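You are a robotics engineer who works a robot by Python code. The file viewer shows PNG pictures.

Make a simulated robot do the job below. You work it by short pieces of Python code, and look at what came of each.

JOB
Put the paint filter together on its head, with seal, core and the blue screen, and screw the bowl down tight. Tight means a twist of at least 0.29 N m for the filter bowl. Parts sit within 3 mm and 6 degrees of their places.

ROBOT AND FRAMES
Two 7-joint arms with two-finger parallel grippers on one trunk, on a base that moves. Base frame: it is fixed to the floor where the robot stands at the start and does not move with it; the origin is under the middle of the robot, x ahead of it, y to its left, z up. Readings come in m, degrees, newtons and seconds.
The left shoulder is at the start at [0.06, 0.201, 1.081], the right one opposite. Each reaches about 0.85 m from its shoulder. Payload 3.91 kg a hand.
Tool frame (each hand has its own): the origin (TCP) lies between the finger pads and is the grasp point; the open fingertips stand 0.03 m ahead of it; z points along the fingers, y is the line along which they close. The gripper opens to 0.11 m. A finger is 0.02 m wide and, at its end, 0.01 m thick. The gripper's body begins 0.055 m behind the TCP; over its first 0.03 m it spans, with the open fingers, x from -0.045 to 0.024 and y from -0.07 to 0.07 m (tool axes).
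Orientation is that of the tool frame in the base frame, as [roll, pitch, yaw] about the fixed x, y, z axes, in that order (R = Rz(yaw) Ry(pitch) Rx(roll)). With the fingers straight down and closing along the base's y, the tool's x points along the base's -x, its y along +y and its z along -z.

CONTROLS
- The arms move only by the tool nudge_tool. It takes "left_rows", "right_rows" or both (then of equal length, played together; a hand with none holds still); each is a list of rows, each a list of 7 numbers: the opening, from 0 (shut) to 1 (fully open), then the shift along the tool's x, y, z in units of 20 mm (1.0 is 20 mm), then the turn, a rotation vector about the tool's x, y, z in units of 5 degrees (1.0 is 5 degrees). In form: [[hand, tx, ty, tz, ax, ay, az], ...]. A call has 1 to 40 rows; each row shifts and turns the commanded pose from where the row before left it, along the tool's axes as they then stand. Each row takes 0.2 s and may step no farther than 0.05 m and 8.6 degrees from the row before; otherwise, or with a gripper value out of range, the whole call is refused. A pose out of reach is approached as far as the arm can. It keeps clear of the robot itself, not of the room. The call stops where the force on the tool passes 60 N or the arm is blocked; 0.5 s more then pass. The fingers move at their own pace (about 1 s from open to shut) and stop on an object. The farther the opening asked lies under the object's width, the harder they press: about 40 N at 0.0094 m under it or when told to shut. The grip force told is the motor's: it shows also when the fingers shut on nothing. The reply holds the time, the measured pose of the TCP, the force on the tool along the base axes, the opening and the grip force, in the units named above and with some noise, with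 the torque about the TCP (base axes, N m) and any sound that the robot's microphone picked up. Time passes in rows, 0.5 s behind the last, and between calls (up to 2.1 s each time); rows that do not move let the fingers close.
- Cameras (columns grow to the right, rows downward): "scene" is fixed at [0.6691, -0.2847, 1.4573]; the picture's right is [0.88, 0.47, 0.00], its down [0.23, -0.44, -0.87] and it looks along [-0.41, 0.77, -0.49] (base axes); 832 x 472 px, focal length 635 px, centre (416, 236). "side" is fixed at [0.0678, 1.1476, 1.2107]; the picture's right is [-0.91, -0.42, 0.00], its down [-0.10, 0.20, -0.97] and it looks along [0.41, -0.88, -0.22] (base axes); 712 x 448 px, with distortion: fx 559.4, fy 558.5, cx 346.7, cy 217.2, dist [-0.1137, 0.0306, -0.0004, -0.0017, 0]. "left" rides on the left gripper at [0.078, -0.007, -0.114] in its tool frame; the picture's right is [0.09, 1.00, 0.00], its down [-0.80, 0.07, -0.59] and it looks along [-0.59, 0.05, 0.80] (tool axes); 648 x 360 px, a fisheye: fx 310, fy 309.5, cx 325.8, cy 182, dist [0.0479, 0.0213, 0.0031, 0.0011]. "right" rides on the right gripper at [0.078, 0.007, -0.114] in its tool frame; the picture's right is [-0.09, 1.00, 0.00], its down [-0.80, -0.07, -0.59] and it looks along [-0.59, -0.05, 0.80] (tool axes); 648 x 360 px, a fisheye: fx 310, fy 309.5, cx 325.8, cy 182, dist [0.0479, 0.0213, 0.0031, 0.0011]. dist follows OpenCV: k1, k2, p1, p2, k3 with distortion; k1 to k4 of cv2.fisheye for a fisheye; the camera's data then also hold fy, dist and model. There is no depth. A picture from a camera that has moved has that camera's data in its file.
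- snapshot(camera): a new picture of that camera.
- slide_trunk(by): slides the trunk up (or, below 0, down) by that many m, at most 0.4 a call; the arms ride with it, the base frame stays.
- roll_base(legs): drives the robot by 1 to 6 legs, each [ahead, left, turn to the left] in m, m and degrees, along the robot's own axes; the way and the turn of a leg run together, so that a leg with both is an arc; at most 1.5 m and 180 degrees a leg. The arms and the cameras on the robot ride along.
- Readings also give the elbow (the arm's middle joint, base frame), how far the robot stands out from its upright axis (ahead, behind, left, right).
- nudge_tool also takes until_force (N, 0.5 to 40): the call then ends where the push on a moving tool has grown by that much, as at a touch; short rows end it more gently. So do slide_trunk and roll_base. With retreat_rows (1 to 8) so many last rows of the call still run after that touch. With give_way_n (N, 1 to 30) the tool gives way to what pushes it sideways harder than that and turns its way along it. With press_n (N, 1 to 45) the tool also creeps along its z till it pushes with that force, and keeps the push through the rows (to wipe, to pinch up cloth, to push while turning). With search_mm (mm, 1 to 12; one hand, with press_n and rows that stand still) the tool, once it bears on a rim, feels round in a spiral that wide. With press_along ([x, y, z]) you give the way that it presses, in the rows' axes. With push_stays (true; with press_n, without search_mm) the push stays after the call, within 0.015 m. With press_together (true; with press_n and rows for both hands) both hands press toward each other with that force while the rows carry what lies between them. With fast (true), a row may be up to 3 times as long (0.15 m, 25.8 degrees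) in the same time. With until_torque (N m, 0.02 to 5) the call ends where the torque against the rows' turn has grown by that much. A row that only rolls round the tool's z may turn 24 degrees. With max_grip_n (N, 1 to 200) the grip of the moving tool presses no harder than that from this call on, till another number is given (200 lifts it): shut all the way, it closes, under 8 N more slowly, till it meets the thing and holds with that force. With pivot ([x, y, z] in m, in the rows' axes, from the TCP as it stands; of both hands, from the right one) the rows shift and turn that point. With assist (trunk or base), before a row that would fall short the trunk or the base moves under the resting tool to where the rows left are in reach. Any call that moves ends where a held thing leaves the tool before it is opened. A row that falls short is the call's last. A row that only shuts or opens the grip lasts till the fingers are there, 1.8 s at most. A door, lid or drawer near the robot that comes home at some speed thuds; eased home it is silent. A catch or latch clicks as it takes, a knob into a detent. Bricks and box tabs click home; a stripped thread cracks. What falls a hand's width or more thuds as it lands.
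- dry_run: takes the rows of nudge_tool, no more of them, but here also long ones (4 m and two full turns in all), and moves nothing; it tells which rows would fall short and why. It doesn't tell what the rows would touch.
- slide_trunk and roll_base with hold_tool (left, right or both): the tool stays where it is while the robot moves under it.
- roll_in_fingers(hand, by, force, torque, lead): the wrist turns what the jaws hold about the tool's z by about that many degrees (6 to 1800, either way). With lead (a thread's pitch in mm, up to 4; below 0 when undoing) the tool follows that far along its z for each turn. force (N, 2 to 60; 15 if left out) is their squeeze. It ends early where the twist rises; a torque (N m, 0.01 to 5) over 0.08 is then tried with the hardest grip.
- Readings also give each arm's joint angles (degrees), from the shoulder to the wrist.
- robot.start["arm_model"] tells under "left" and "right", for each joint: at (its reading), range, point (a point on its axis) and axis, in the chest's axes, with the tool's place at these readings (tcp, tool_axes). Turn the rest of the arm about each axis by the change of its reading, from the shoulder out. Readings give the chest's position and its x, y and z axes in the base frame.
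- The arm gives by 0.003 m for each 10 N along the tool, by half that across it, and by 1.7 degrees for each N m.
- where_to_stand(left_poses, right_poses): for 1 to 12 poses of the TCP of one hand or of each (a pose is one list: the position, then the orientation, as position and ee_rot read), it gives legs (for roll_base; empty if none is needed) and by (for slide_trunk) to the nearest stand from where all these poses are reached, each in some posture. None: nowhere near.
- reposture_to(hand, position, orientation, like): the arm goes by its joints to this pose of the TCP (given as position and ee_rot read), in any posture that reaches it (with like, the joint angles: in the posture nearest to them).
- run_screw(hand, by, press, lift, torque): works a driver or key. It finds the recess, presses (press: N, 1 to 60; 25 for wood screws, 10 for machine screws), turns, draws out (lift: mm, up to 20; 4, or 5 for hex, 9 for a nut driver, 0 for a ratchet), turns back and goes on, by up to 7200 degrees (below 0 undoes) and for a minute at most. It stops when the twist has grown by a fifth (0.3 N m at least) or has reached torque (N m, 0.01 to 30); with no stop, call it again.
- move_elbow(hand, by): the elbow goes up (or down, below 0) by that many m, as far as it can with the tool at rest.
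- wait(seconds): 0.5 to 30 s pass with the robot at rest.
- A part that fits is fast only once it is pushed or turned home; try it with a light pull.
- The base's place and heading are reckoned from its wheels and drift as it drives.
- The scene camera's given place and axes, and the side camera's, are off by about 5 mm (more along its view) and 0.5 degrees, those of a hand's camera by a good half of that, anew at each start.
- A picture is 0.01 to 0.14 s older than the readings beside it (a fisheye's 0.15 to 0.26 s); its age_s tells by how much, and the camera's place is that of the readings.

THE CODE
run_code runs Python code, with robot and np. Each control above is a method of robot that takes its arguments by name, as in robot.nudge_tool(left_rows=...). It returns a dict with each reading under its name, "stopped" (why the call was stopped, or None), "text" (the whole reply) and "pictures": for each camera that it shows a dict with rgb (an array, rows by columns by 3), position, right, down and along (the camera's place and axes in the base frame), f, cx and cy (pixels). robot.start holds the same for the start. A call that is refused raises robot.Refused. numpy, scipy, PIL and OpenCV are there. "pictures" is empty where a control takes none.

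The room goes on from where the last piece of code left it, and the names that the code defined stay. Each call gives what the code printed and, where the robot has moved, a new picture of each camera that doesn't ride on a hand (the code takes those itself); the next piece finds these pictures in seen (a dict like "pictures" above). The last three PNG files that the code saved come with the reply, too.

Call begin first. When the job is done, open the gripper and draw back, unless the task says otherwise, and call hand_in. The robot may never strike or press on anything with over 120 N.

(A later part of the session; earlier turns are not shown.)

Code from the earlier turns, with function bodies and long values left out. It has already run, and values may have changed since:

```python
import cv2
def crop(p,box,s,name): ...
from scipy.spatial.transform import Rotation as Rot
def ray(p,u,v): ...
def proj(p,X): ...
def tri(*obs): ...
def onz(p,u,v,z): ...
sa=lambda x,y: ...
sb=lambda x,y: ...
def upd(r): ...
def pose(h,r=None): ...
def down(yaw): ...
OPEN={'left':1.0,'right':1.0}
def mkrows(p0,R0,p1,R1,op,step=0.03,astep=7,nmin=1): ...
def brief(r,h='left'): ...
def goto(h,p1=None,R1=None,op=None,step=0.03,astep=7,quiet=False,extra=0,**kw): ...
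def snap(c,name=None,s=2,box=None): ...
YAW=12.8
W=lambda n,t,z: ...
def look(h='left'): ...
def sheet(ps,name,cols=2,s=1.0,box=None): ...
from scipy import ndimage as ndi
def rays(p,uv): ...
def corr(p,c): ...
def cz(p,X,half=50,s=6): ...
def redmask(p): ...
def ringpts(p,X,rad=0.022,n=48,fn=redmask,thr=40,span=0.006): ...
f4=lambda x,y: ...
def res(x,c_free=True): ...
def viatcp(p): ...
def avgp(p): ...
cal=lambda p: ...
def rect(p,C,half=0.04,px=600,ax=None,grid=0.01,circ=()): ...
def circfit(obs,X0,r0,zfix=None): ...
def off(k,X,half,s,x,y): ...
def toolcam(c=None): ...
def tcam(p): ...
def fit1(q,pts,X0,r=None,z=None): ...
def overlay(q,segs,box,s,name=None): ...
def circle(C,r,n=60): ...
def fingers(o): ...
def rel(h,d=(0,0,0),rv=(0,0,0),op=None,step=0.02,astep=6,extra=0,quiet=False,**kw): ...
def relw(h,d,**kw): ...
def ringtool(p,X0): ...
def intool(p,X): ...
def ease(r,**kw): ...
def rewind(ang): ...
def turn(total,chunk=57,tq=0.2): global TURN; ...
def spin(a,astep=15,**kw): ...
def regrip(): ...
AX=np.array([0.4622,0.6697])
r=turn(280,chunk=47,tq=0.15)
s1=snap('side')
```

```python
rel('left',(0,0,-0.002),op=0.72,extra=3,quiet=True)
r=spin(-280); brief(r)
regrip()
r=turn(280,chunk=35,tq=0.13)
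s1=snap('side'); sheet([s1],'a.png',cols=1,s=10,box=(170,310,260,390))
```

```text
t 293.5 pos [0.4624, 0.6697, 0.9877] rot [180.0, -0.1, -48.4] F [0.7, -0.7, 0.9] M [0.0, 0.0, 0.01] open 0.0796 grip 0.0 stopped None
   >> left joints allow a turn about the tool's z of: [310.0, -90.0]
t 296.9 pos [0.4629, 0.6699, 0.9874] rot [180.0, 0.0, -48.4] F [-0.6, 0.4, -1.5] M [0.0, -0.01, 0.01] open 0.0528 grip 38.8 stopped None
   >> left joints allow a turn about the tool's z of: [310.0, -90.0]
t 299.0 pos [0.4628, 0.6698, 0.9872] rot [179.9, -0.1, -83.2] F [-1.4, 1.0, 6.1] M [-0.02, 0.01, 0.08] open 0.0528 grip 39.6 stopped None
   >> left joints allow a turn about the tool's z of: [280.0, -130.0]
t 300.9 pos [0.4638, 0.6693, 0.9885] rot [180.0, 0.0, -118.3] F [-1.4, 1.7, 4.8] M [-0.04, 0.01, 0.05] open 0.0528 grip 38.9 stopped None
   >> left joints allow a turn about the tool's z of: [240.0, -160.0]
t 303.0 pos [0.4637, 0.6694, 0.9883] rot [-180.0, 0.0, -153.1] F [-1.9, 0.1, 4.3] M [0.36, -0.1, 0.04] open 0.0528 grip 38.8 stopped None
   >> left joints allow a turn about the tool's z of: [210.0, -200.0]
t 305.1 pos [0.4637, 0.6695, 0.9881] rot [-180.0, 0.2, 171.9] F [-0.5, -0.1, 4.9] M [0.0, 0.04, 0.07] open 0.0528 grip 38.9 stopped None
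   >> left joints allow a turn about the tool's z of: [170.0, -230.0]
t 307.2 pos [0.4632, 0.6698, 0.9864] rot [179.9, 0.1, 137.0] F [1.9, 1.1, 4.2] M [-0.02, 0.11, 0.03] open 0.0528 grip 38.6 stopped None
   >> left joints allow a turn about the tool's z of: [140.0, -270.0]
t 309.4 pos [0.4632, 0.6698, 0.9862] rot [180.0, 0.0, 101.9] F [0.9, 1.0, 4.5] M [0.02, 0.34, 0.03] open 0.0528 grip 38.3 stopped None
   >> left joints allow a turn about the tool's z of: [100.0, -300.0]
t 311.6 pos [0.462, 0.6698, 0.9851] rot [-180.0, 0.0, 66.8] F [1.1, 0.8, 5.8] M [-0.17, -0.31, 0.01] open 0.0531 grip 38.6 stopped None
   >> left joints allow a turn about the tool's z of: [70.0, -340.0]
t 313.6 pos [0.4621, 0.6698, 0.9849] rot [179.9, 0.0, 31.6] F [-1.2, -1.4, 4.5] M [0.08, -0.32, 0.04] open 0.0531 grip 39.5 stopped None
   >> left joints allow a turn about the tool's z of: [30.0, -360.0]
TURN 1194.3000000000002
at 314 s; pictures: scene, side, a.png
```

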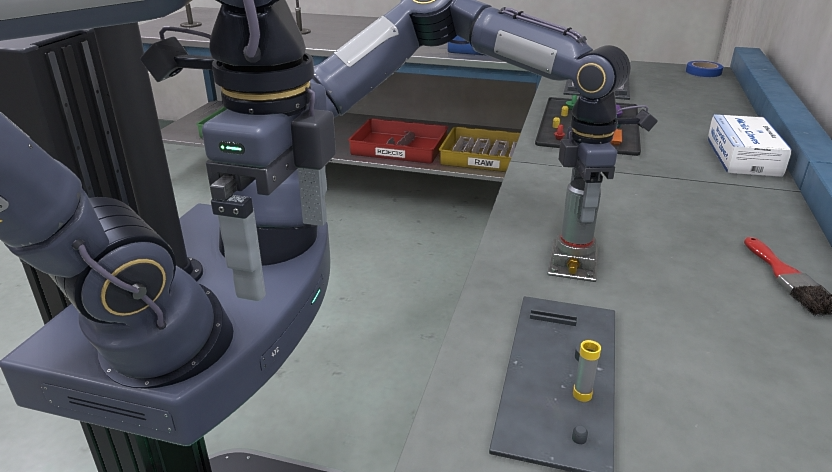

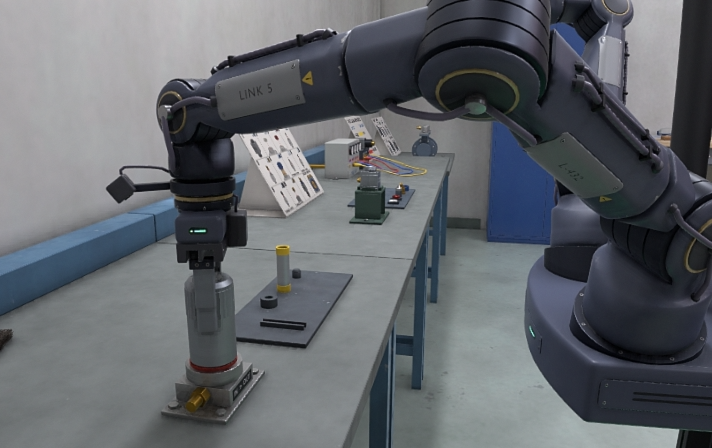

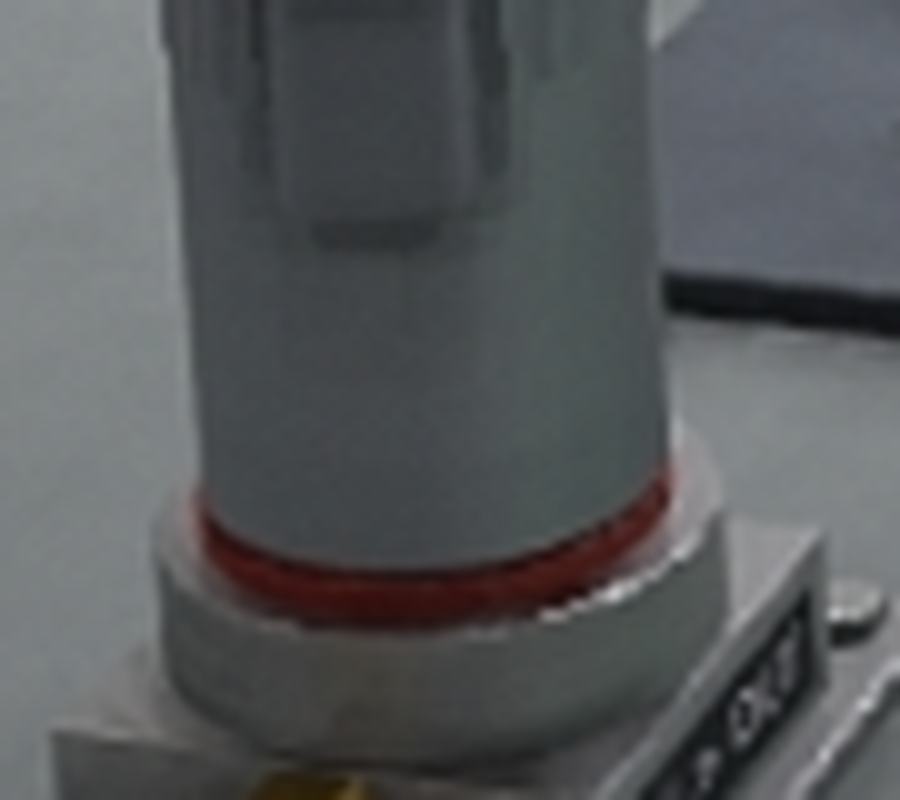

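```python
rel('left',(0,0,-0.003),op=0.72,extra=3,quiet=True)
r=spin(-280); brief(r)
AX=np.array([0.4624,0.6698])
regrip()
r=turn(280,chunk=35,tq=0.13)
s1=snap('side'); sheet([s1],'a.png',cols=1,s=10,box=(170,310,260,390))
```

```text
t 318.7 pos [0.4627, 0.67, 0.9859] rot [180.0, -0.1, -48.1] F [-0.1, 0.2, -0.2] M [-0.01, 0.0, 0.0] open 0.0787 grip 0.0 stopped None
   >> left joints allow a turn about the tool's z of: [310.0, -90.0]
t 322.1 pos [0.4626, 0.6698, 0.9863] rot [180.0, 0.0, -48.1] F [0.1, 1.3, -0.1] M [0.06, 0.24, 0.03] open 0.0535 grip 38.9 stopped None
   >> left joints allow a turn about the tool's z of: [310.0, -90.0]
t 324.1 pos [0.4629, 0.6699, 0.9861] rot [179.9, 0.0, -83.1] F [-1.4, 0.5, 3.3] M [-0.18, -0.03, 0.03] open 0.0535 grip 38.9 stopped None
   >> left joints allow a turn about the tool's z of: [280.0, -130.0]
t 326.2 pos [0.4633, 0.6703, 0.9862] rot [179.9, 0.1, -118.1] F [0.2, 0.4, 5.0] M [0.05, -0.15, 0.05] open 0.0535 grip 39.3 stopped None
   >> left joints allow a turn about the tool's z of: [240.0, -160.0]
t 328.4 pos [0.4636, 0.6701, 0.986] rot [-180.0, 0.1, -152.9] F [1.2, -1.2, 3.6] M [0.22, -0.28, 0.06] open 0.0538 grip 38.8 stopped None
   >> left joints allow a turn about the tool's z of: [210.0, -200.0]
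t 330.4 pos [0.4624, 0.6704, 0.9855] rot [-180.0, 0.1, 172.0] F [3.7, 0.3, 4.8] M [0.01, 0.07, 0.06] open 0.0538 grip 39.0 stopped None
   >> left joints allow a turn about the tool's z of: [170.0, -230.0]
t 332.4 pos [0.4622, 0.67, 0.9853] rot [-180.0, 0.1, 137.1] F [1.2, 0.2, 6.5] M [-0.48, 0.43, 0.04] open 0.0538 grip 39.1 stopped None
   >> left joints allow a turn about the tool's z of: [140.0, -270.0]
t 334.5 pos [0.4619, 0.6697, 0.985] rot [-179.9, -0.2, 102.0] F [-1.6, -0.7, 6.1] M [0.18, -0.05, 0.15] open 0.0534 grip 39.0 stopped None
   >> left joints allow a turn about the tool's z of: [100.0, -300.0]
t 336.1 pos [0.4618, 0.6697, 0.9849] rot [-179.9, -0.3, 90.3] F [-0.4, -0.7, 0.3] M [0.22, -0.24, -0.16] open 0.0534 grip 39.1 stopped stopped in row 3 (left hand): the torque grew by the amount asked; the commanded pose is now the measured one
   >> left joints allow a turn about the tool's z of: [90.0, -320.0]
   >> stopped in row 3 (left hand): the torque grew by the amount asked; the commanded pose is now the measured one
TURN 1415.6000000000001
at 336 s; pictures: scene, side, a.png
```

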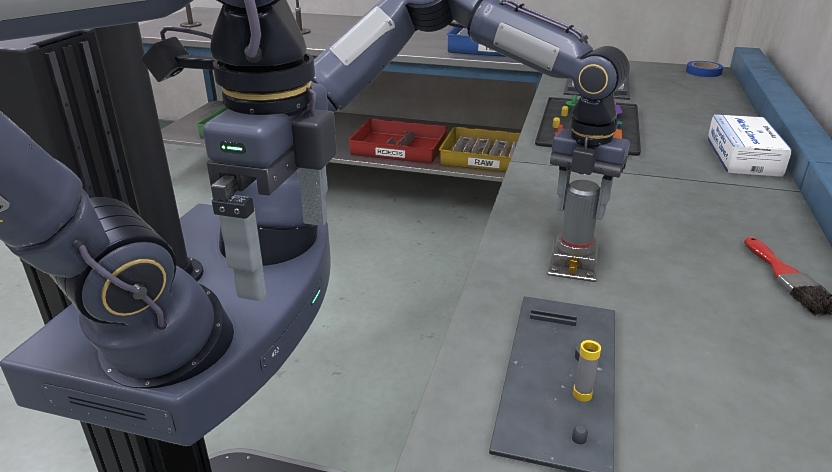

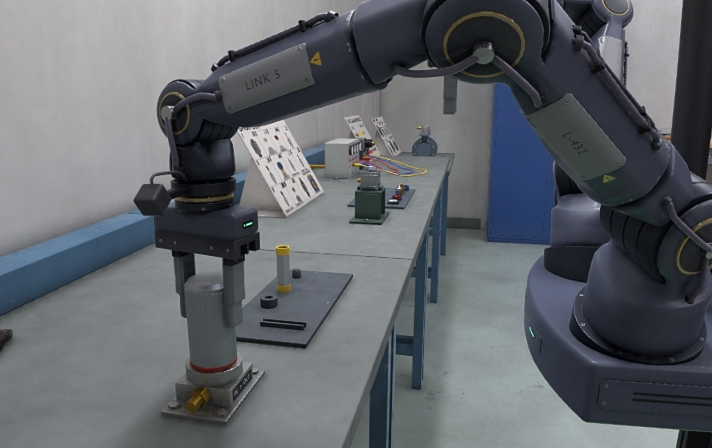

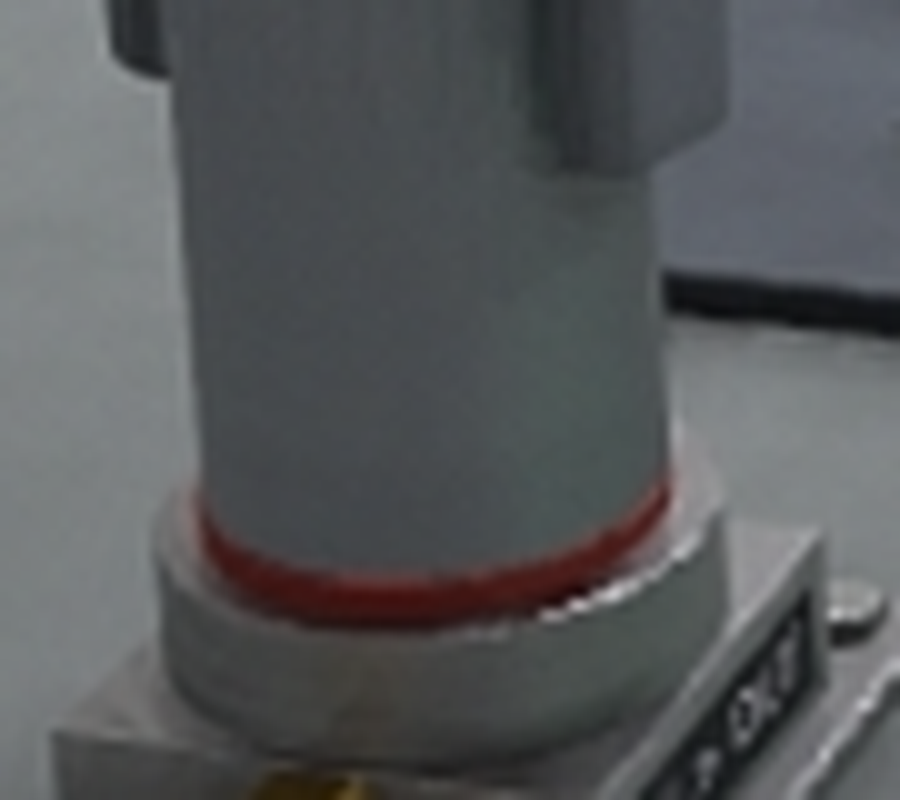

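```python
hist=[]
for i in range(40):
    r=upd(robot.nudge_tool(left_rows=[[0,0,0,0,0,0,0.5/5]]+[[0,0,0,0,0,0,0]]*3))
    hist.append((r['left_ee_rot'][2],r['left_moment'][2]))
    print(i,r['left_ee_rot'],r['left_moment'],r['left_wrist_force'],r['left_opening'],r['stopped'],[l for l in r['text'].split('\n') if 'sound' in l or 'crack' in l or 'click' in l])
    if r['left_moment'][2]>=0.42 or r['stopped']: break
r=upd(robot.wait(seconds=1.5)); brief(r)
```

```text
0 [-179.9, -0.3, 90.3] [-0.13, 0.26, 0.0] [0.3, 1.2, -0.4] 0.0534 None []
1 [-179.9, -0.2, 89.9] [0.22, -0.53, 0.23] [0.2, -2.7, -0.1] 0.0534 None []
2 [-179.9, -0.2, 89.6] [-0.12, 0.27, 0.17] [-0.1, -0.5, 0.6] 0.0534 None []
3 [-179.9, -0.2, 88.8] [0.17, -0.21, 0.13] [1.1, -2.1, 0.0] 0.0534 None []
4 [-179.9, -0.1, 88.5] [0.3, -0.49, 0.19] [-0.4, -3.3, 0.8] 0.0534 None []
5 [-179.9, -0.3, 87.8] [-0.19, 0.36, 0.13] [1.7, 0.3, 2.9] 0.0534 None []
6 [-179.8, -0.2, 87.6] [0.24, -0.39, 0.15] [-2.1, -0.5, 0.4] 0.0534 None []
7 [-179.9, -0.2, 86.8] [0.16, -0.25, 0.22] [-0.9, 0.2, 2.7] 0.0534 None []
8 [-179.9, -0.2, 86.6] [-0.14, -0.02, 0.09] [0.0, 1.1, 0.5] 0.0534 None []
9 [-179.8, 0.0, 85.8] [0.23, -0.32, 0.18] [-2.0, -0.4, -0.1] 0.0534 None []
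10 [-179.9, -0.2, 85.6] [-0.16, 0.14, 0.14] [0.0, 0.5, -0.6] 0.0534 None []
11 [-179.9, -0.2, 84.9] [0.2, -0.38, 0.22] [-1.1, 0.0, 1.3] 0.0534 None []
12 [-179.9, -0.1, 84.6] [0.17, -0.32, 0.22] [-3.2, -2.7, 1.4] 0.0534 None []
13 [-180.0, -0.2, 83.8] [-0.18, 1.1, 0.12] [2.2, 1.4, 4.4] 0.0534 None []
14 [180.0, -0.3, 83.4] [0.11, -1.21, 0.15] [-3.1, -0.2, 0.1] 0.0534 None []
15 [180.0, -0.1, 83.1] [-0.14, 1.15, 0.1] [2.2, 1.4, 2.1] 0.0534 None []
16 [-179.9, -0.1, 82.3] [0.09, -1.2, 0.22] [-2.9, 0.0, -0.2] 0.0533 None []
17 [180.0, -0.1, 81.9] [-0.13, 1.16, 0.09] [2.6, 1.5, 2.4] 0.0533 None []
18 [-180.0, -0.1, 81.5] [0.11, -1.2, 0.24] [-2.4, 0.1, 0.3] 0.0533 None []
19 [179.9, -0.1, 81.2] [-0.14, 1.11, 0.15] [2.4, 1.7, 1.4] 0.0533 None []
20 [-180.0, 0.0, 80.3] [0.05, -1.18, 0.19] [-3.9, 0.4, -0.1] 0.0533 None []
21 [-179.9, -0.1, 79.9] [-0.12, 1.16, 0.11] [2.4, 1.9, 1.5] 0.0533 None []
22 [-179.9, 0.0, 79.6] [0.07, -1.18, 0.21] [-4.0, -0.1, -0.2] 0.0533 None []
23 [180.0, 0.0, 79.1] [-0.1, 1.15, 0.14] [2.0, 1.6, 2.2] 0.0534 None []
24 [-180.0, 0.0, 78.2] [0.05, -1.16, 0.17] [-1.8, -1.8, 1.1] 0.0534 None []
25 [-180.0, 0.1, 77.7] [-0.1, 1.15, 0.09] [3.3, 0.4, 1.8] 0.0534 None []
26 [179.9, 0.1, 77.4] [0.08, -1.15, 0.14] [-2.7, -0.7, 0.1] 0.0534 None []
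27 [180.0, 0.1, 77.1] [-0.11, 1.11, 0.13] [2.3, 1.2, 1.2] 0.0534 None []
28 [-179.9, 0.0, 76.3] [0.04, -1.18, 0.17] [-3.8, -0.1, -0.3] 0.0537 None []
29 [-179.9, 0.2, 75.8] [-0.07, 0.98, 0.09] [2.6, 1.3, 1.0] 0.0537 None []
30 [-180.0, 0.0, 75.4] [0.07, -1.14, 0.18] [-3.4, 0.2, 0.0] 0.0537 None []
31 [-180.0, 0.0, 75.0] [-0.06, 0.96, 0.08] [1.4, 1.1, 1.4] 0.0533 None []
32 [-179.9, 0.1, 74.6] [-0.01, -1.19, 0.17] [-5.0, 1.8, 0.0] 0.0533 None []
33 [-179.9, 0.3, 74.2] [-0.03, 0.9, 0.09] [2.0, 0.5, 0.9] 0.0532 None []
34 [-179.8, 0.3, 73.3] [0.0, -1.07, 0.23] [-4.2, -0.2, -0.3] 0.0532 None []
35 [-179.8, 0.0, 72.8] [-0.14, -0.36, 0.16] [1.1, 2.1, -0.2] 0.0532 None []
36 [180.0, -0.1, 72.3] [-0.08, 0.89, 0.12] [6.6, 3.5, 1.3] 0.0532 None []
37 [180.0, -0.1, 72.0] [0.07, -0.19, 0.14] [-0.9, 1.4, 0.6] 0.0532 None []
38 [-179.9, 0.0, 71.6] [-0.06, 0.75, 0.16] [-0.2, -0.1, 0.4] 0.053 None []
39 [179.9, 0.0, 71.1] [0.0, -0.27, 0.13] [-2.2, -0.2, -0.4] 0.053 None []
t 373.7 pos [0.4619, 0.6686, 0.9838] rot [-180.0, 0.1, 70.8] F [0.9, 0.5, 0.3] M [-0.07, 0.78, -0.05] open 0.0528 grip 36.0 stopped None
at 374 s; pictures: scene, side
```

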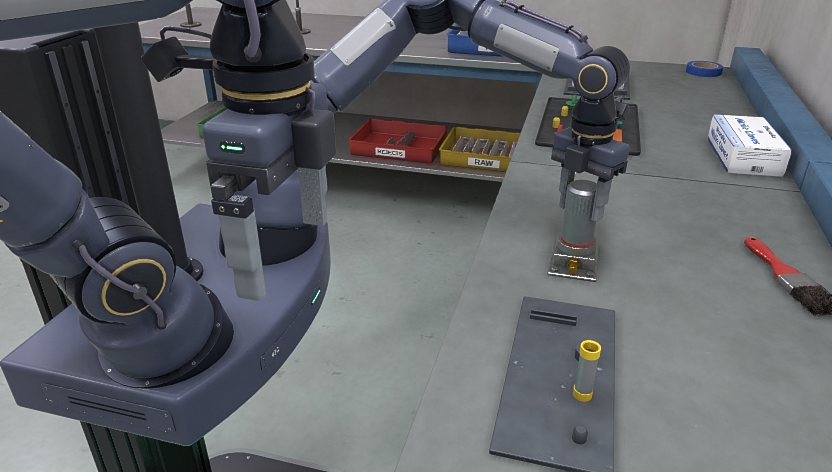

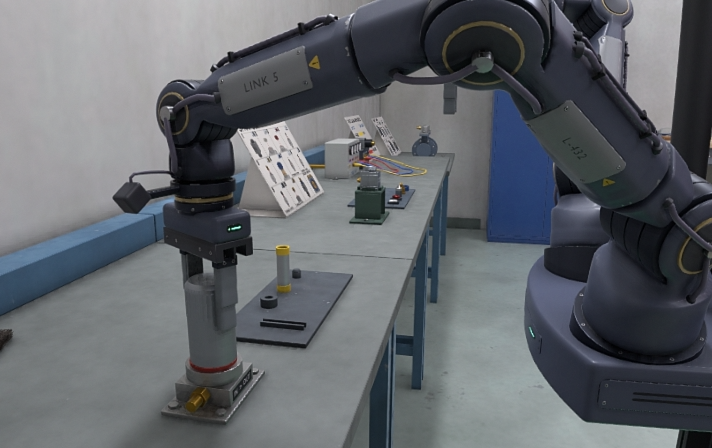

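```python
pa=snap('left')
rel('left',op=0.66,extra=3)
r=upd(robot.wait(seconds=1)); brief(r)
pb=look()
sheet([pa,pb],'b.png',s=3,box=(210,30,440,240))
s1=snap('side'); sheet([s1],'a.png',cols=1,s=7,box=(160,260,270,400))
```

```text
t 375.1 pos [0.4621, 0.6684, 0.984] rot [-179.9, 0.1, 70.8] F [0.1, 0.1, 0.4] M [-0.03, -0.01, 0.01] open 0.0727 grip 0.0 stopped None
   >> left joints allow a turn about the tool's z of: [70.0, -340.0]
t 376.1 pos [0.4621, 0.6685, 0.984] rot [-179.9, 0.1, 70.8] F [0.5, 0.4, -1.0] M [0.0, -0.01, 0.0] open 0.0727 grip 0.0 stopped None
at 377 s; pictures: scene, side, b.png, a.png
```

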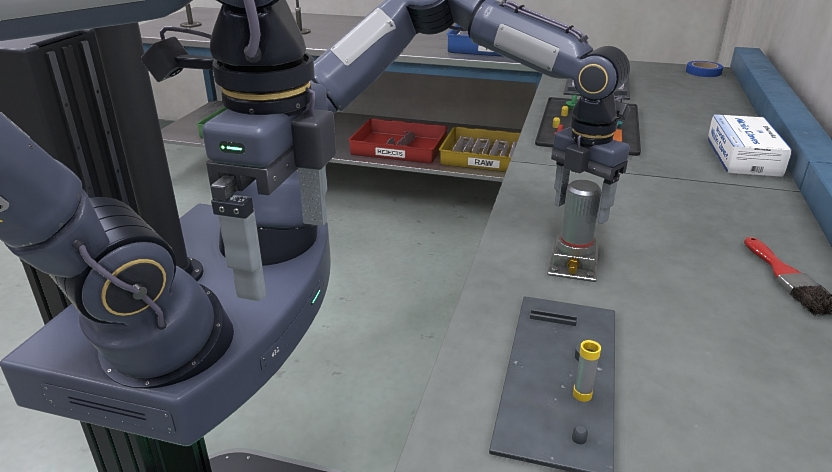

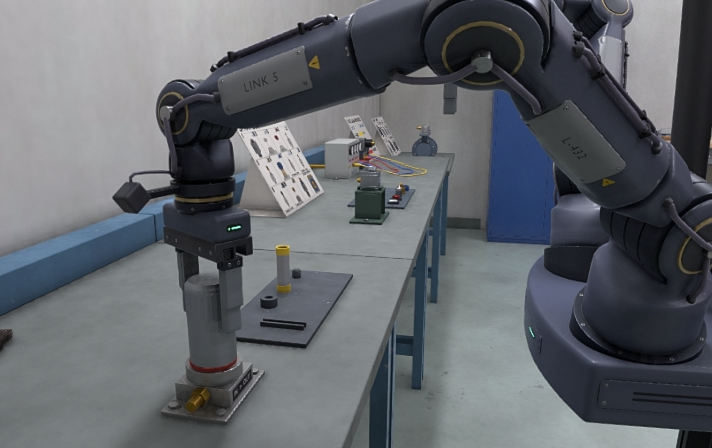

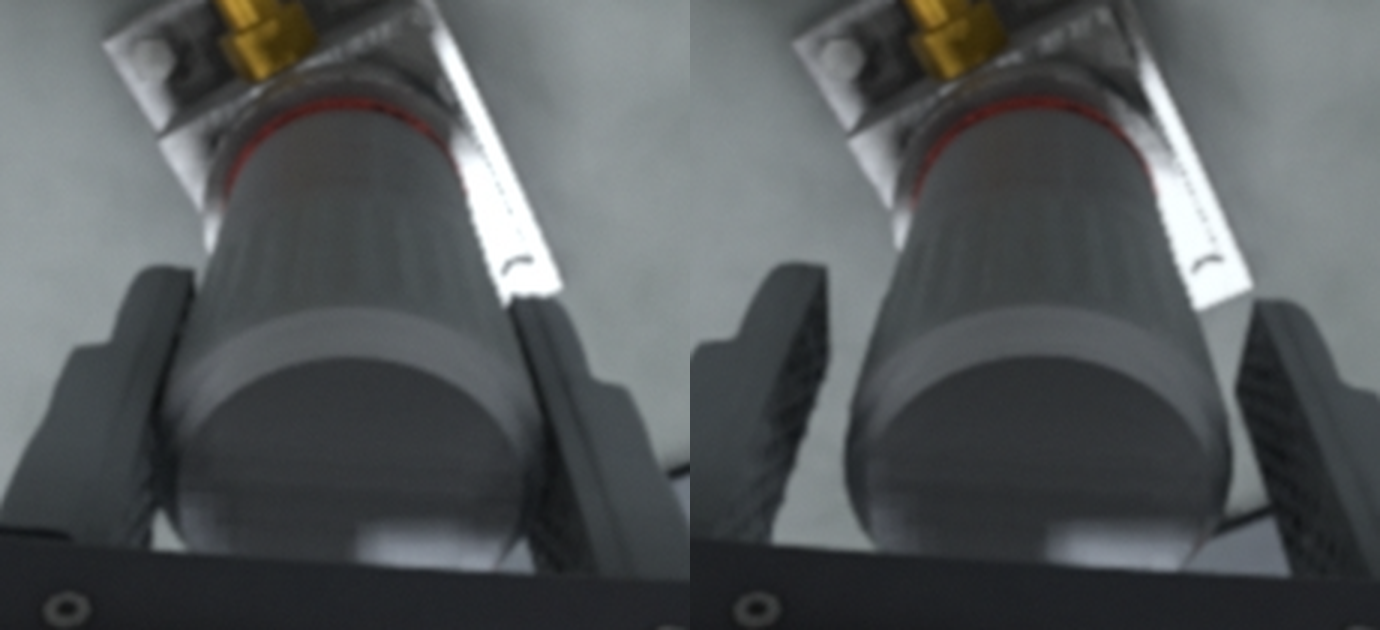

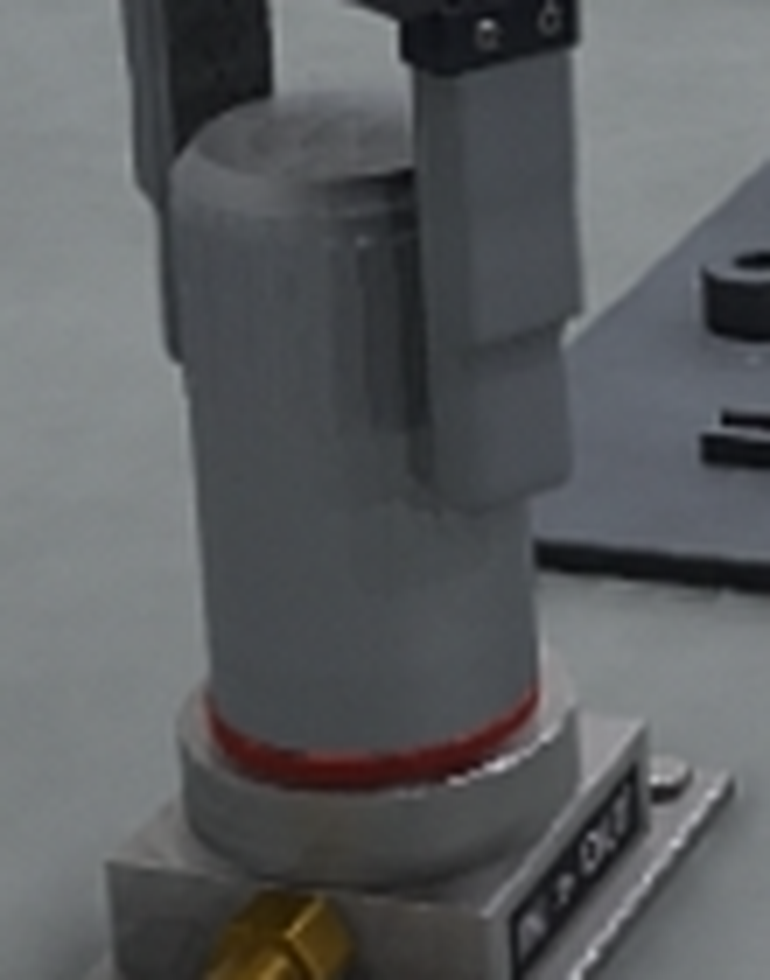

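```python
rel('left',op=0.72,extra=1,quiet=True)
r=spin(-135); brief(r)
T,R=pose('left'); yw=R.as_euler('xyz',degrees=True)[2]
goto('left',[*AX,0.990],Rot.from_euler('xyz',[180,0,yw],degrees=True),op=0.6,extra=2)
def unwrap(p,z0=0.0,z1=0.022,rad=0.027,x0=0.0005,y0=0.0):
    q=tcam(p); th=np.radians(np.arange(-50,50.01,0.25)); zs=np.linspace(z0,z1,40)
    X=np.stack([x0+rad*np.cos(th)[None]+0*zs[:,None],y0+rad*np.sin(th)[None]+0*zs[:,None],zs[:,None]+0*th[None]],-1)
    uv=proj(q,X.reshape(-1,3)).reshape(len(zs),len(th),2).astype(np.float32)
    return cv2.remap(p['rgb'],uv[...,0],uv[...,1],cv2.INTER_CUBIC)
def stretch(u):
    g=u.astype(float).mean(2); g=g-ndi.gaussian_filter1d(g,40,axis=1); g=np.clip(128+g/g.std()*45,0,255).astype(np.uint8); return np.dstack([g]*3)
pb=look(); crop(pb,(210,30,440,240),4,'b.png')
sheet([unwrap(pb),stretch(unwrap(pb))],'a.png',cols=1,s=3)
```

```text
t 379.8 pos [0.4625, 0.6694, 0.985] rot [179.9, -0.3, -154.1] F [0.9, 0.9, 0.1] M [-0.02, -0.03, 0.0] open 0.0787 grip 0.0 stopped None
   >> left joints allow a turn about the tool's z of: [210.0, -200.0]
t 380.5 pos [0.4608, 0.6691, 0.9892] rot [179.9, 0.3, -154.2] F [0.2, -0.6, 0.1] M [-0.03, 0.02, -0.01] open 0.066 grip 0.1 stopped None
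   >> left joints allow a turn about the tool's z of: [210.0, -200.0]
at 381 s; pictures: scene, side, b.png, a.png
```

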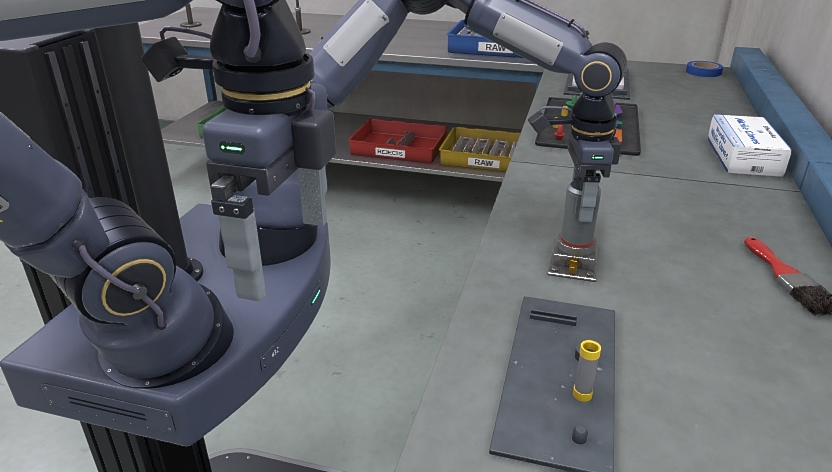

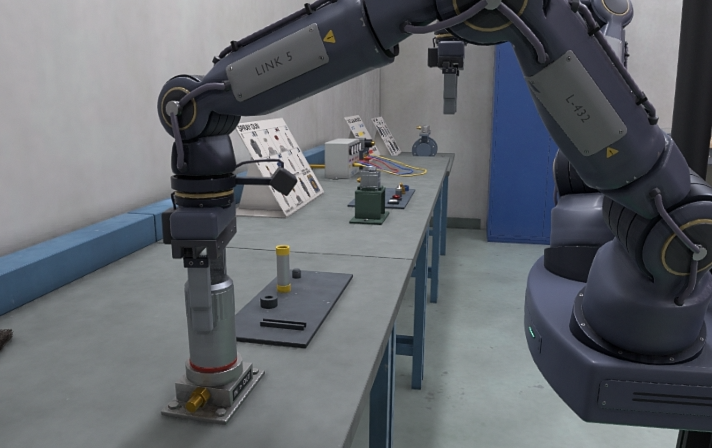

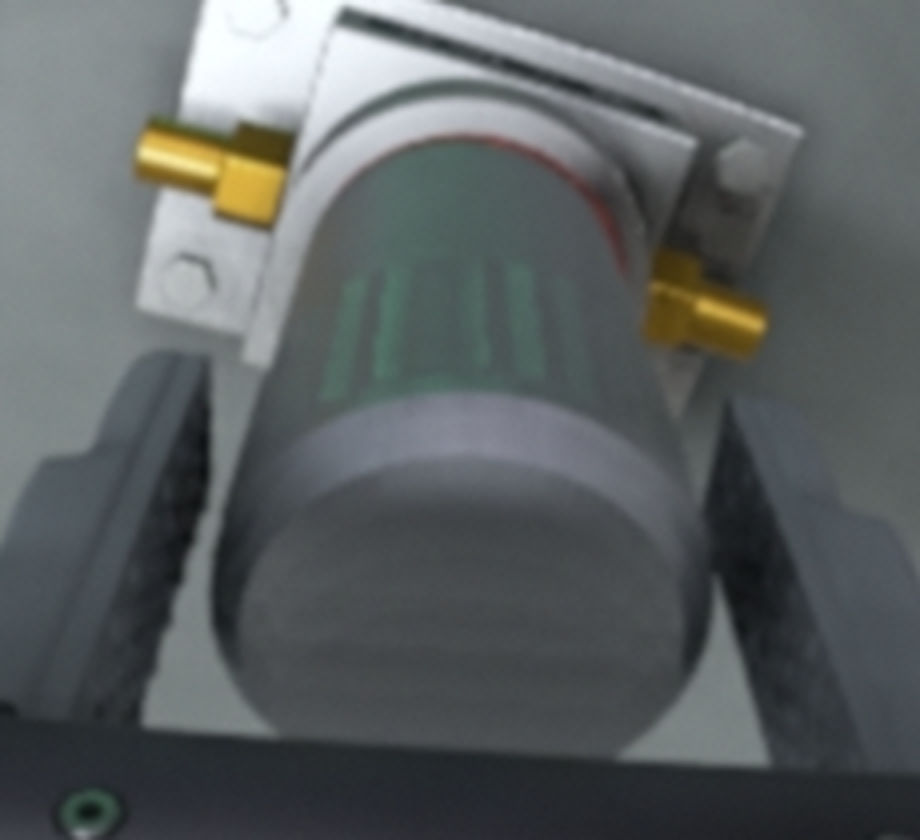

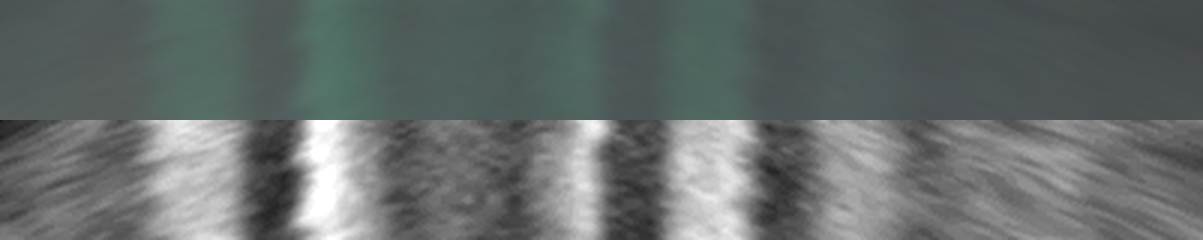

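```python
rel('left',(-0.001,0,0),quiet=True)
rel('left',op=0.0,extra=2,max_grip_n=12,quiet=True)
rel('left',op=0.0,extra=3,max_grip_n=200)
U=[stretch(unwrap(snap('left')))]
for i in range(7):
    r=upd(robot.nudge_tool(left_rows=[[0,0,0,0,0,0,1.0/5]]))
    print(i,r['left_ee_rot'],r['left_moment'],r['left_wrist_force'],r['left_opening'],r['left_grasp_force'],r['stopped'])
    U.append(stretch(unwrap(snap('left'))))
    if r['left_moment'][2]>=0.42 or r['stopped']: break
sheet(U,'a.png',cols=1,s=2.5)
```

```text
t 384.5 pos [0.4633, 0.6699, 0.9886] rot [179.9, 0.4, -154.2] F [1.0, -1.1, 0.8] M [-0.02, 0.07, 0.0] open 0.0528 grip 39.3 stopped None
   >> left joints allow a turn about the tool's z of: [210.0, -200.0]
0 [179.9, 0.4, -154.5] [0.09, -0.15, 0.4] [1.2, -3.3, 0.9] 0.0528 39.3 None
1 [179.9, 0.3, -155.8] [-0.02, 0.08, 0.31] [2.9, 1.2, 0.3] 0.0528 38.7 None
2 [179.9, 0.3, -156.7] [-0.04, 0.04, 0.37] [3.2, -1.4, -0.4] 0.0528 39.4 None
3 [180.0, 0.3, -157.4] [0.02, -0.1, 0.39] [2.1, -0.6, 1.4] 0.0528 38.7 None
4 [179.8, 0.3, -158.6] [0.0, -0.05, 0.4] [2.3, 1.5, -0.5] 0.0528 38.6 None
5 [179.9, 0.3, -159.2] [-0.02, -0.06, 0.42] [2.8, 0.2, -0.5] 0.053 39.2 None
at 387 s; pictures: scene, side, a.png
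```

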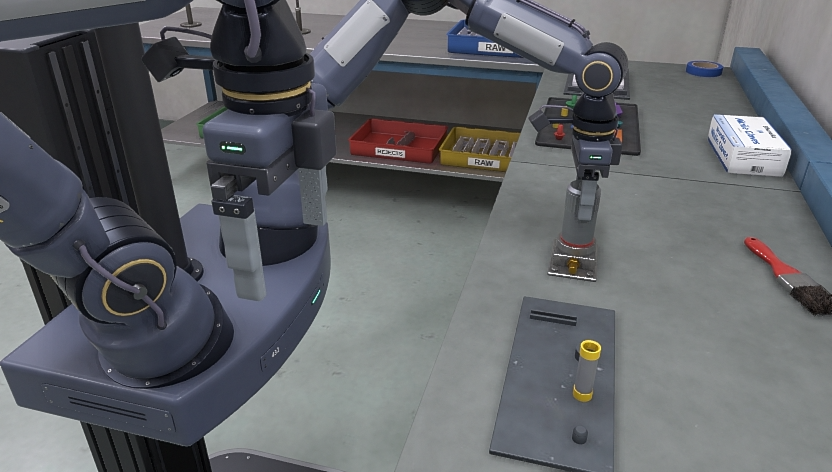

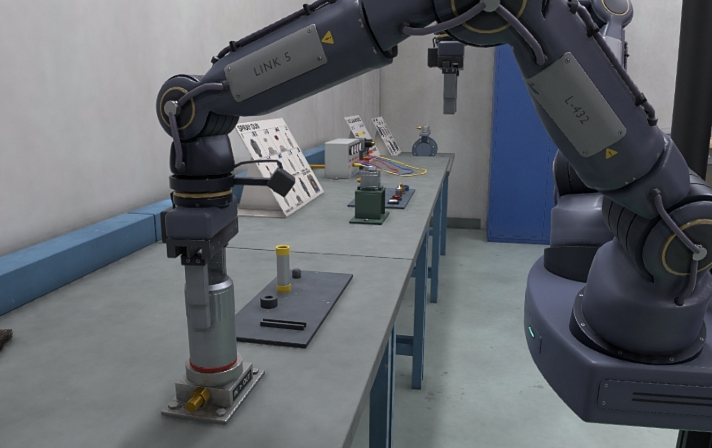

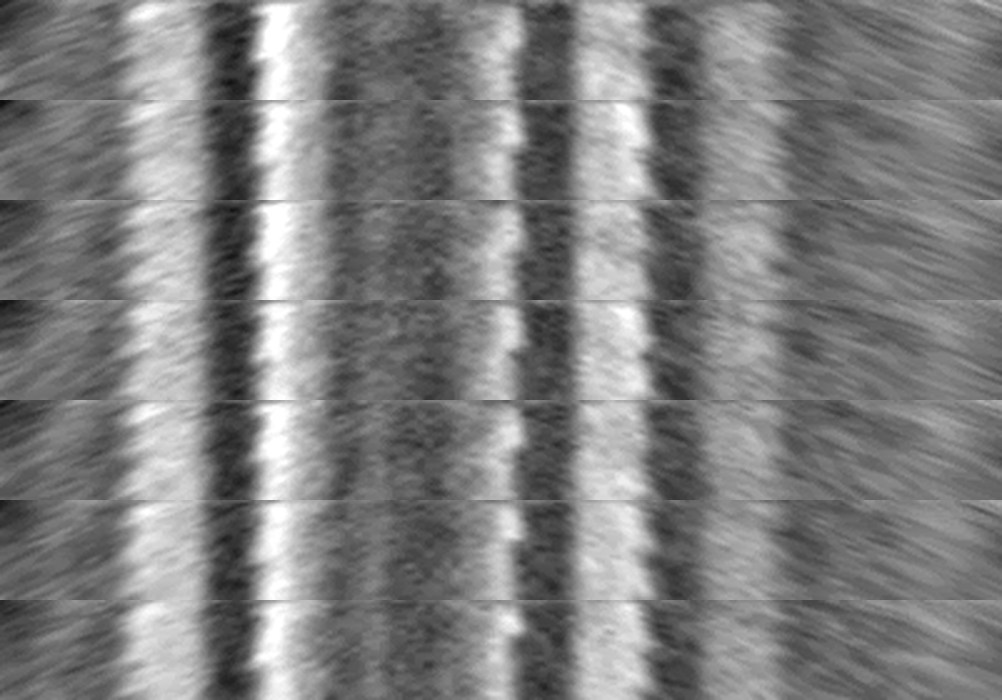

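```python
for i in range(2):
    r=upd(robot.nudge_tool(left_rows=[[0,0,0,0,0,0,1.0/5]]))
    brief(r)
    U.append(stretch(unwrap(snap('left'))))
    if r['left_moment'][2]>=0.47 or r['stopped']: break
for i in range(3):
    r=upd(robot.wait(seconds=0.5)); brief(r)
sheet(U[-4:],'a.png',cols=1,s=2.5)
```

```text
t 387.6 pos [0.4633, 0.6697, 0.9886] rot [179.9, 0.3, -160.5] F [4.0, 2.2, 1.8] M [0.04, -0.04, 0.45] open 0.0529 grip 39.1 stopped None
   >> left joints allow a turn about the tool's z of: [200.0, -210.0]
t 388.1 pos [0.4633, 0.6697, 0.9886] rot [179.8, 0.3, -161.5] F [2.6, 1.4, 2.0] M [-0.01, 0.05, 0.48] open 0.0529 grip 39.1 stopped None
   >> left joints allow a turn about the tool's z of: [200.0, -210.0]
t 388.6 pos [0.4633, 0.6697, 0.9886] rot [179.8, 0.4, -161.8] F [3.4, 2.1, 2.4] M [-0.09, 0.19, 0.32] open 0.0529 grip 39.0 stopped None
t 389.1 pos [0.4633, 0.6697, 0.9886] rot [180.0, 0.4, -162.0] F [2.9, 1.4, 1.3] M [0.16, -0.25, 0.29] open 0.0529 grip 39.0 stopped None
t 389.6 pos [0.4633, 0.6697, 0.9886] rot [180.0, 0.4, -162.1] F [2.4, 1.7, 1.3] M [0.17, -0.33, 0.17] open 0.0529 grip 39.0 stopped None
at 390 s; pictures: scene, side, a.png
```

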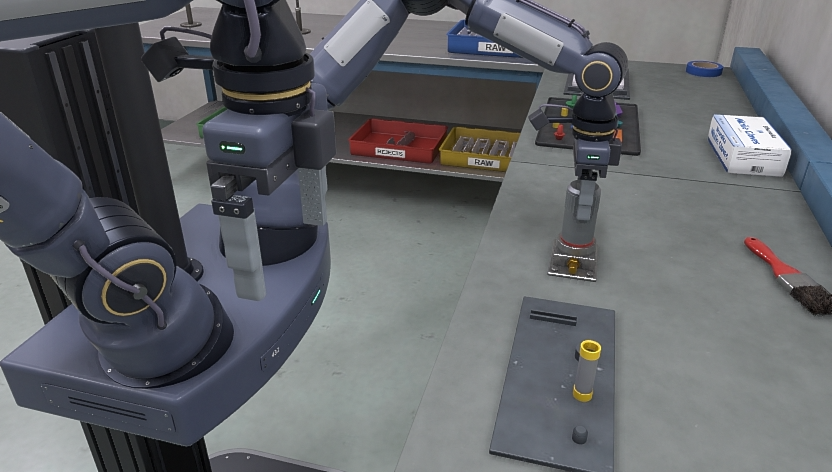

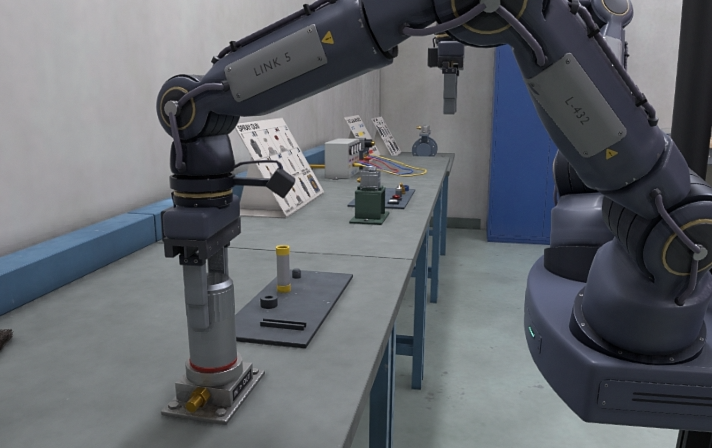

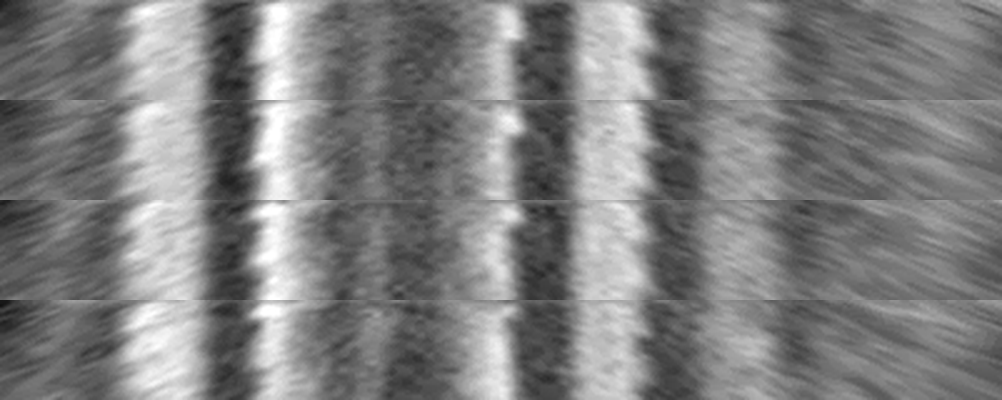

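```python
U=[stretch(unwrap(snap('left')))]
rel('left',op=0.72,extra=3)
U.append(stretch(unwrap(snap('left'))))
r=upd(robot.wait(seconds=4)); brief(r)
U.append(stretch(unwrap(snap('left'))))
sheet(U,'a.png',cols=1,s=2.5)
rel('left',(0,0,-0.09),op=1.0,step=0.012)
goto('left',W(0.40,0.55,1.14),down(YAW),step=0.025)
sF=snap('side','b.png',5,(150,230,370,430)); cF=snap('scene','c.png',4,(470,160,660,472))
```

```text
t 391.8 pos [0.4635, 0.6694, 0.9888] rot [-180.0, 0.3, -162.2] F [0.1, -0.7, 0.3] M [-0.03, 0.01, 0.01] open 0.0787 grip 0.0 stopped None
   >> left joints allow a turn about the tool's z of: [200.0, -210.0]
t 395.8 pos [0.4635, 0.6694, 0.9888] rot [179.9, 0.3, -162.2] F [0.2, 0.0, -0.1] M [-0.02, 0.0, -0.02] open 0.0787 grip 0.2 stopped None
t 398.4 pos [0.4629, 0.6695, 1.0781] rot [179.9, 0.2, -162.2] F [-0.2, 0.0, -0.1] M [-0.03, 0.0, 0.0] open 0.1098 grip 0.0 stopped None
   >> left joints allow a turn about the tool's z of: [190.0, -200.0]
t 400.8 pos [0.2673, 0.6245, 1.1406] rot [179.9, 0.0, -167.4] F [-0.8, -0.1, -0.2] M [0.0, 0.01, 0.0] open 0.1098 grip 0.1 stopped None
   >> left joints allow a turn about the tool's z of: [170.0, -160.0]
at 401 s; pictures: scene, side, a.png, b.png, c.png
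```

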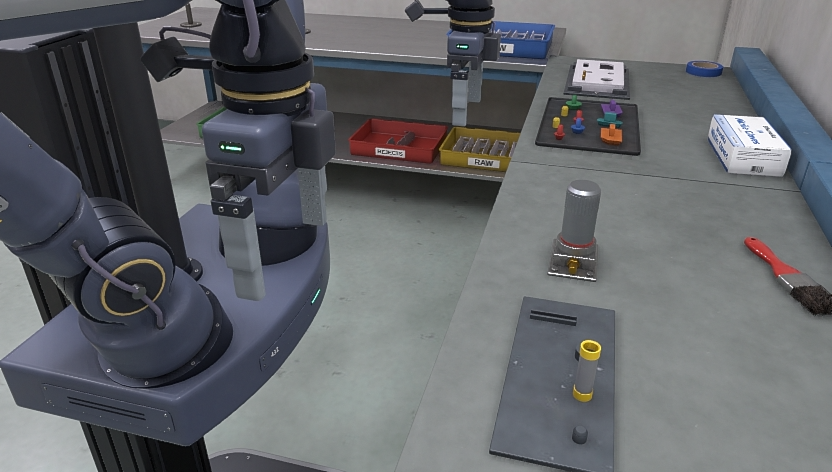

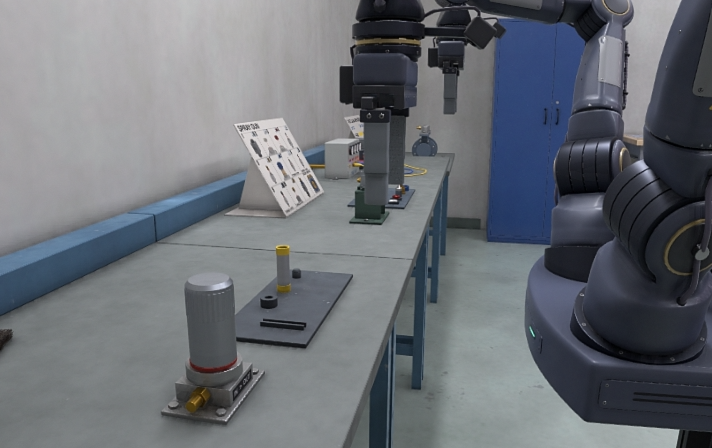

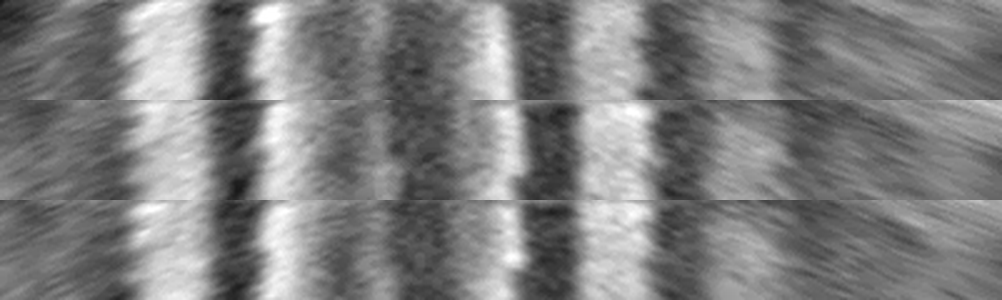

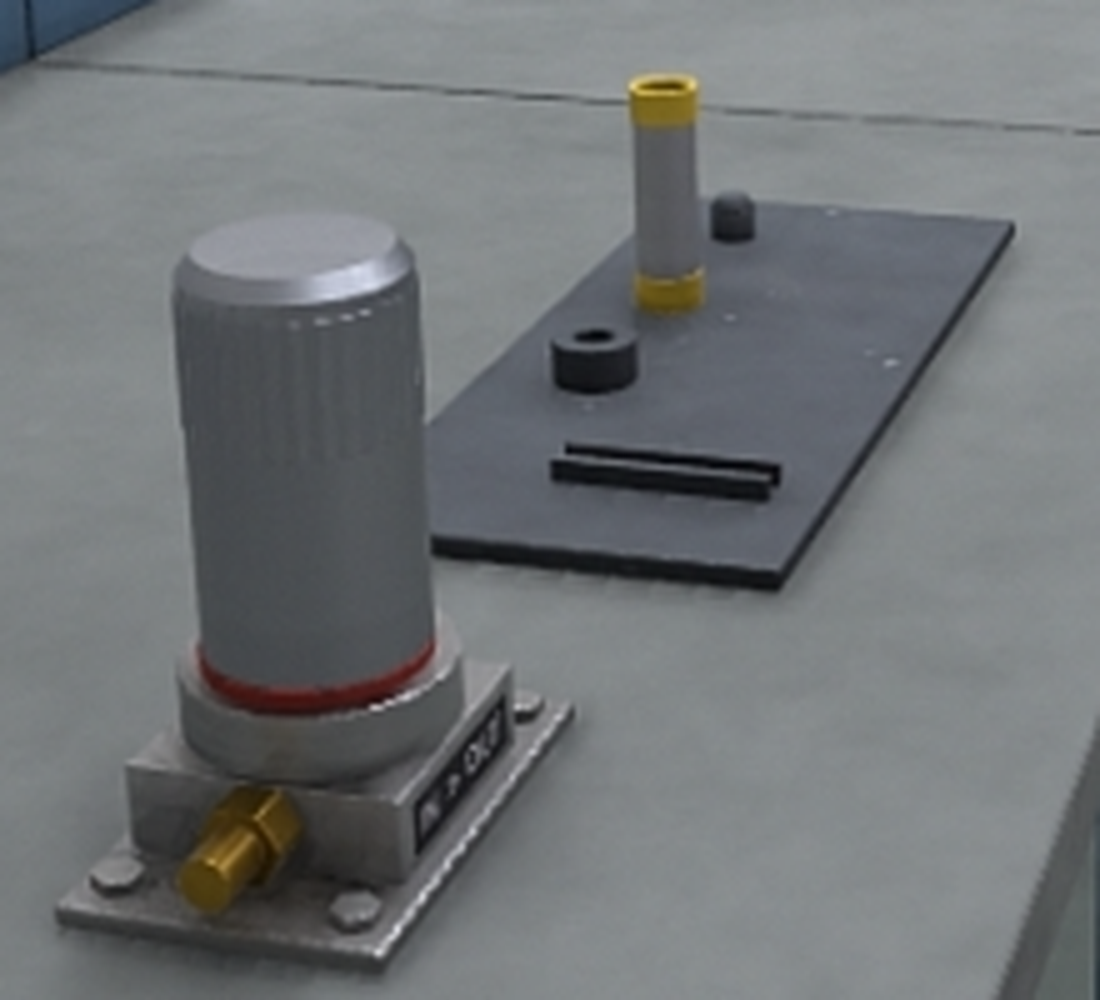

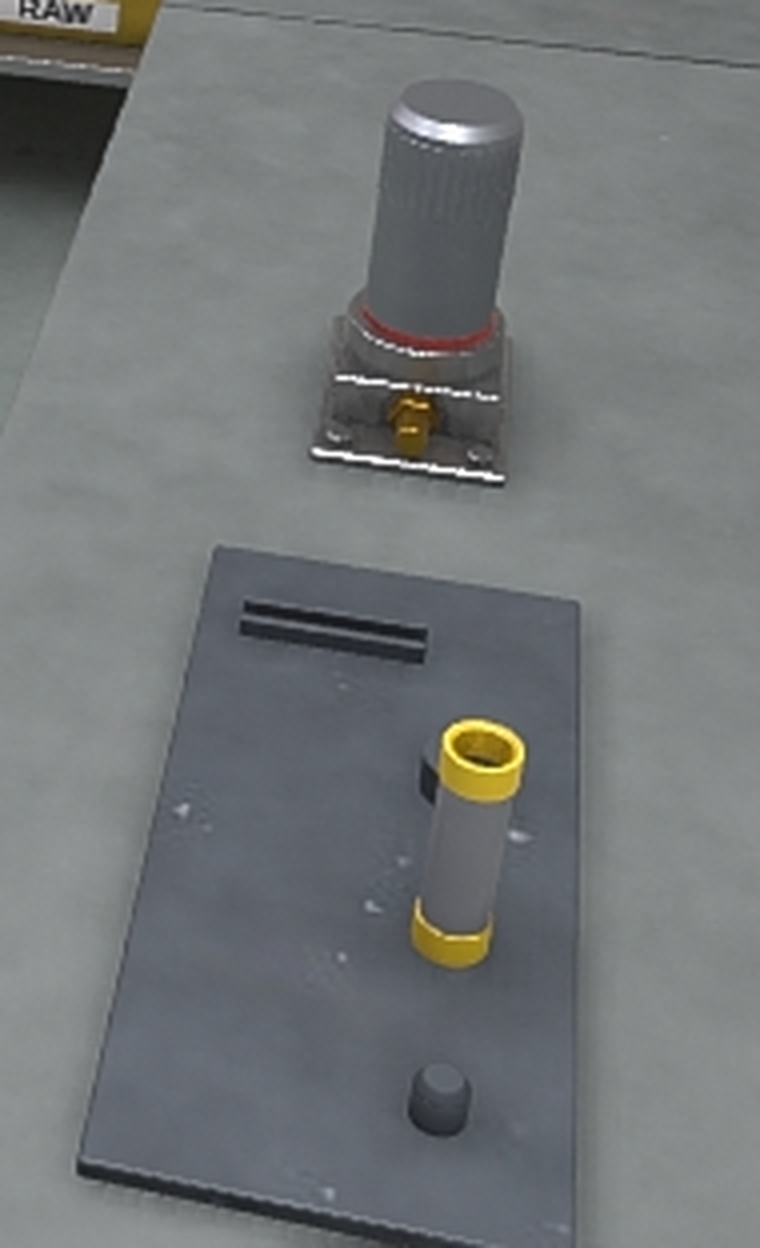

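Request:
hand_in()

```text
Handed in.
```

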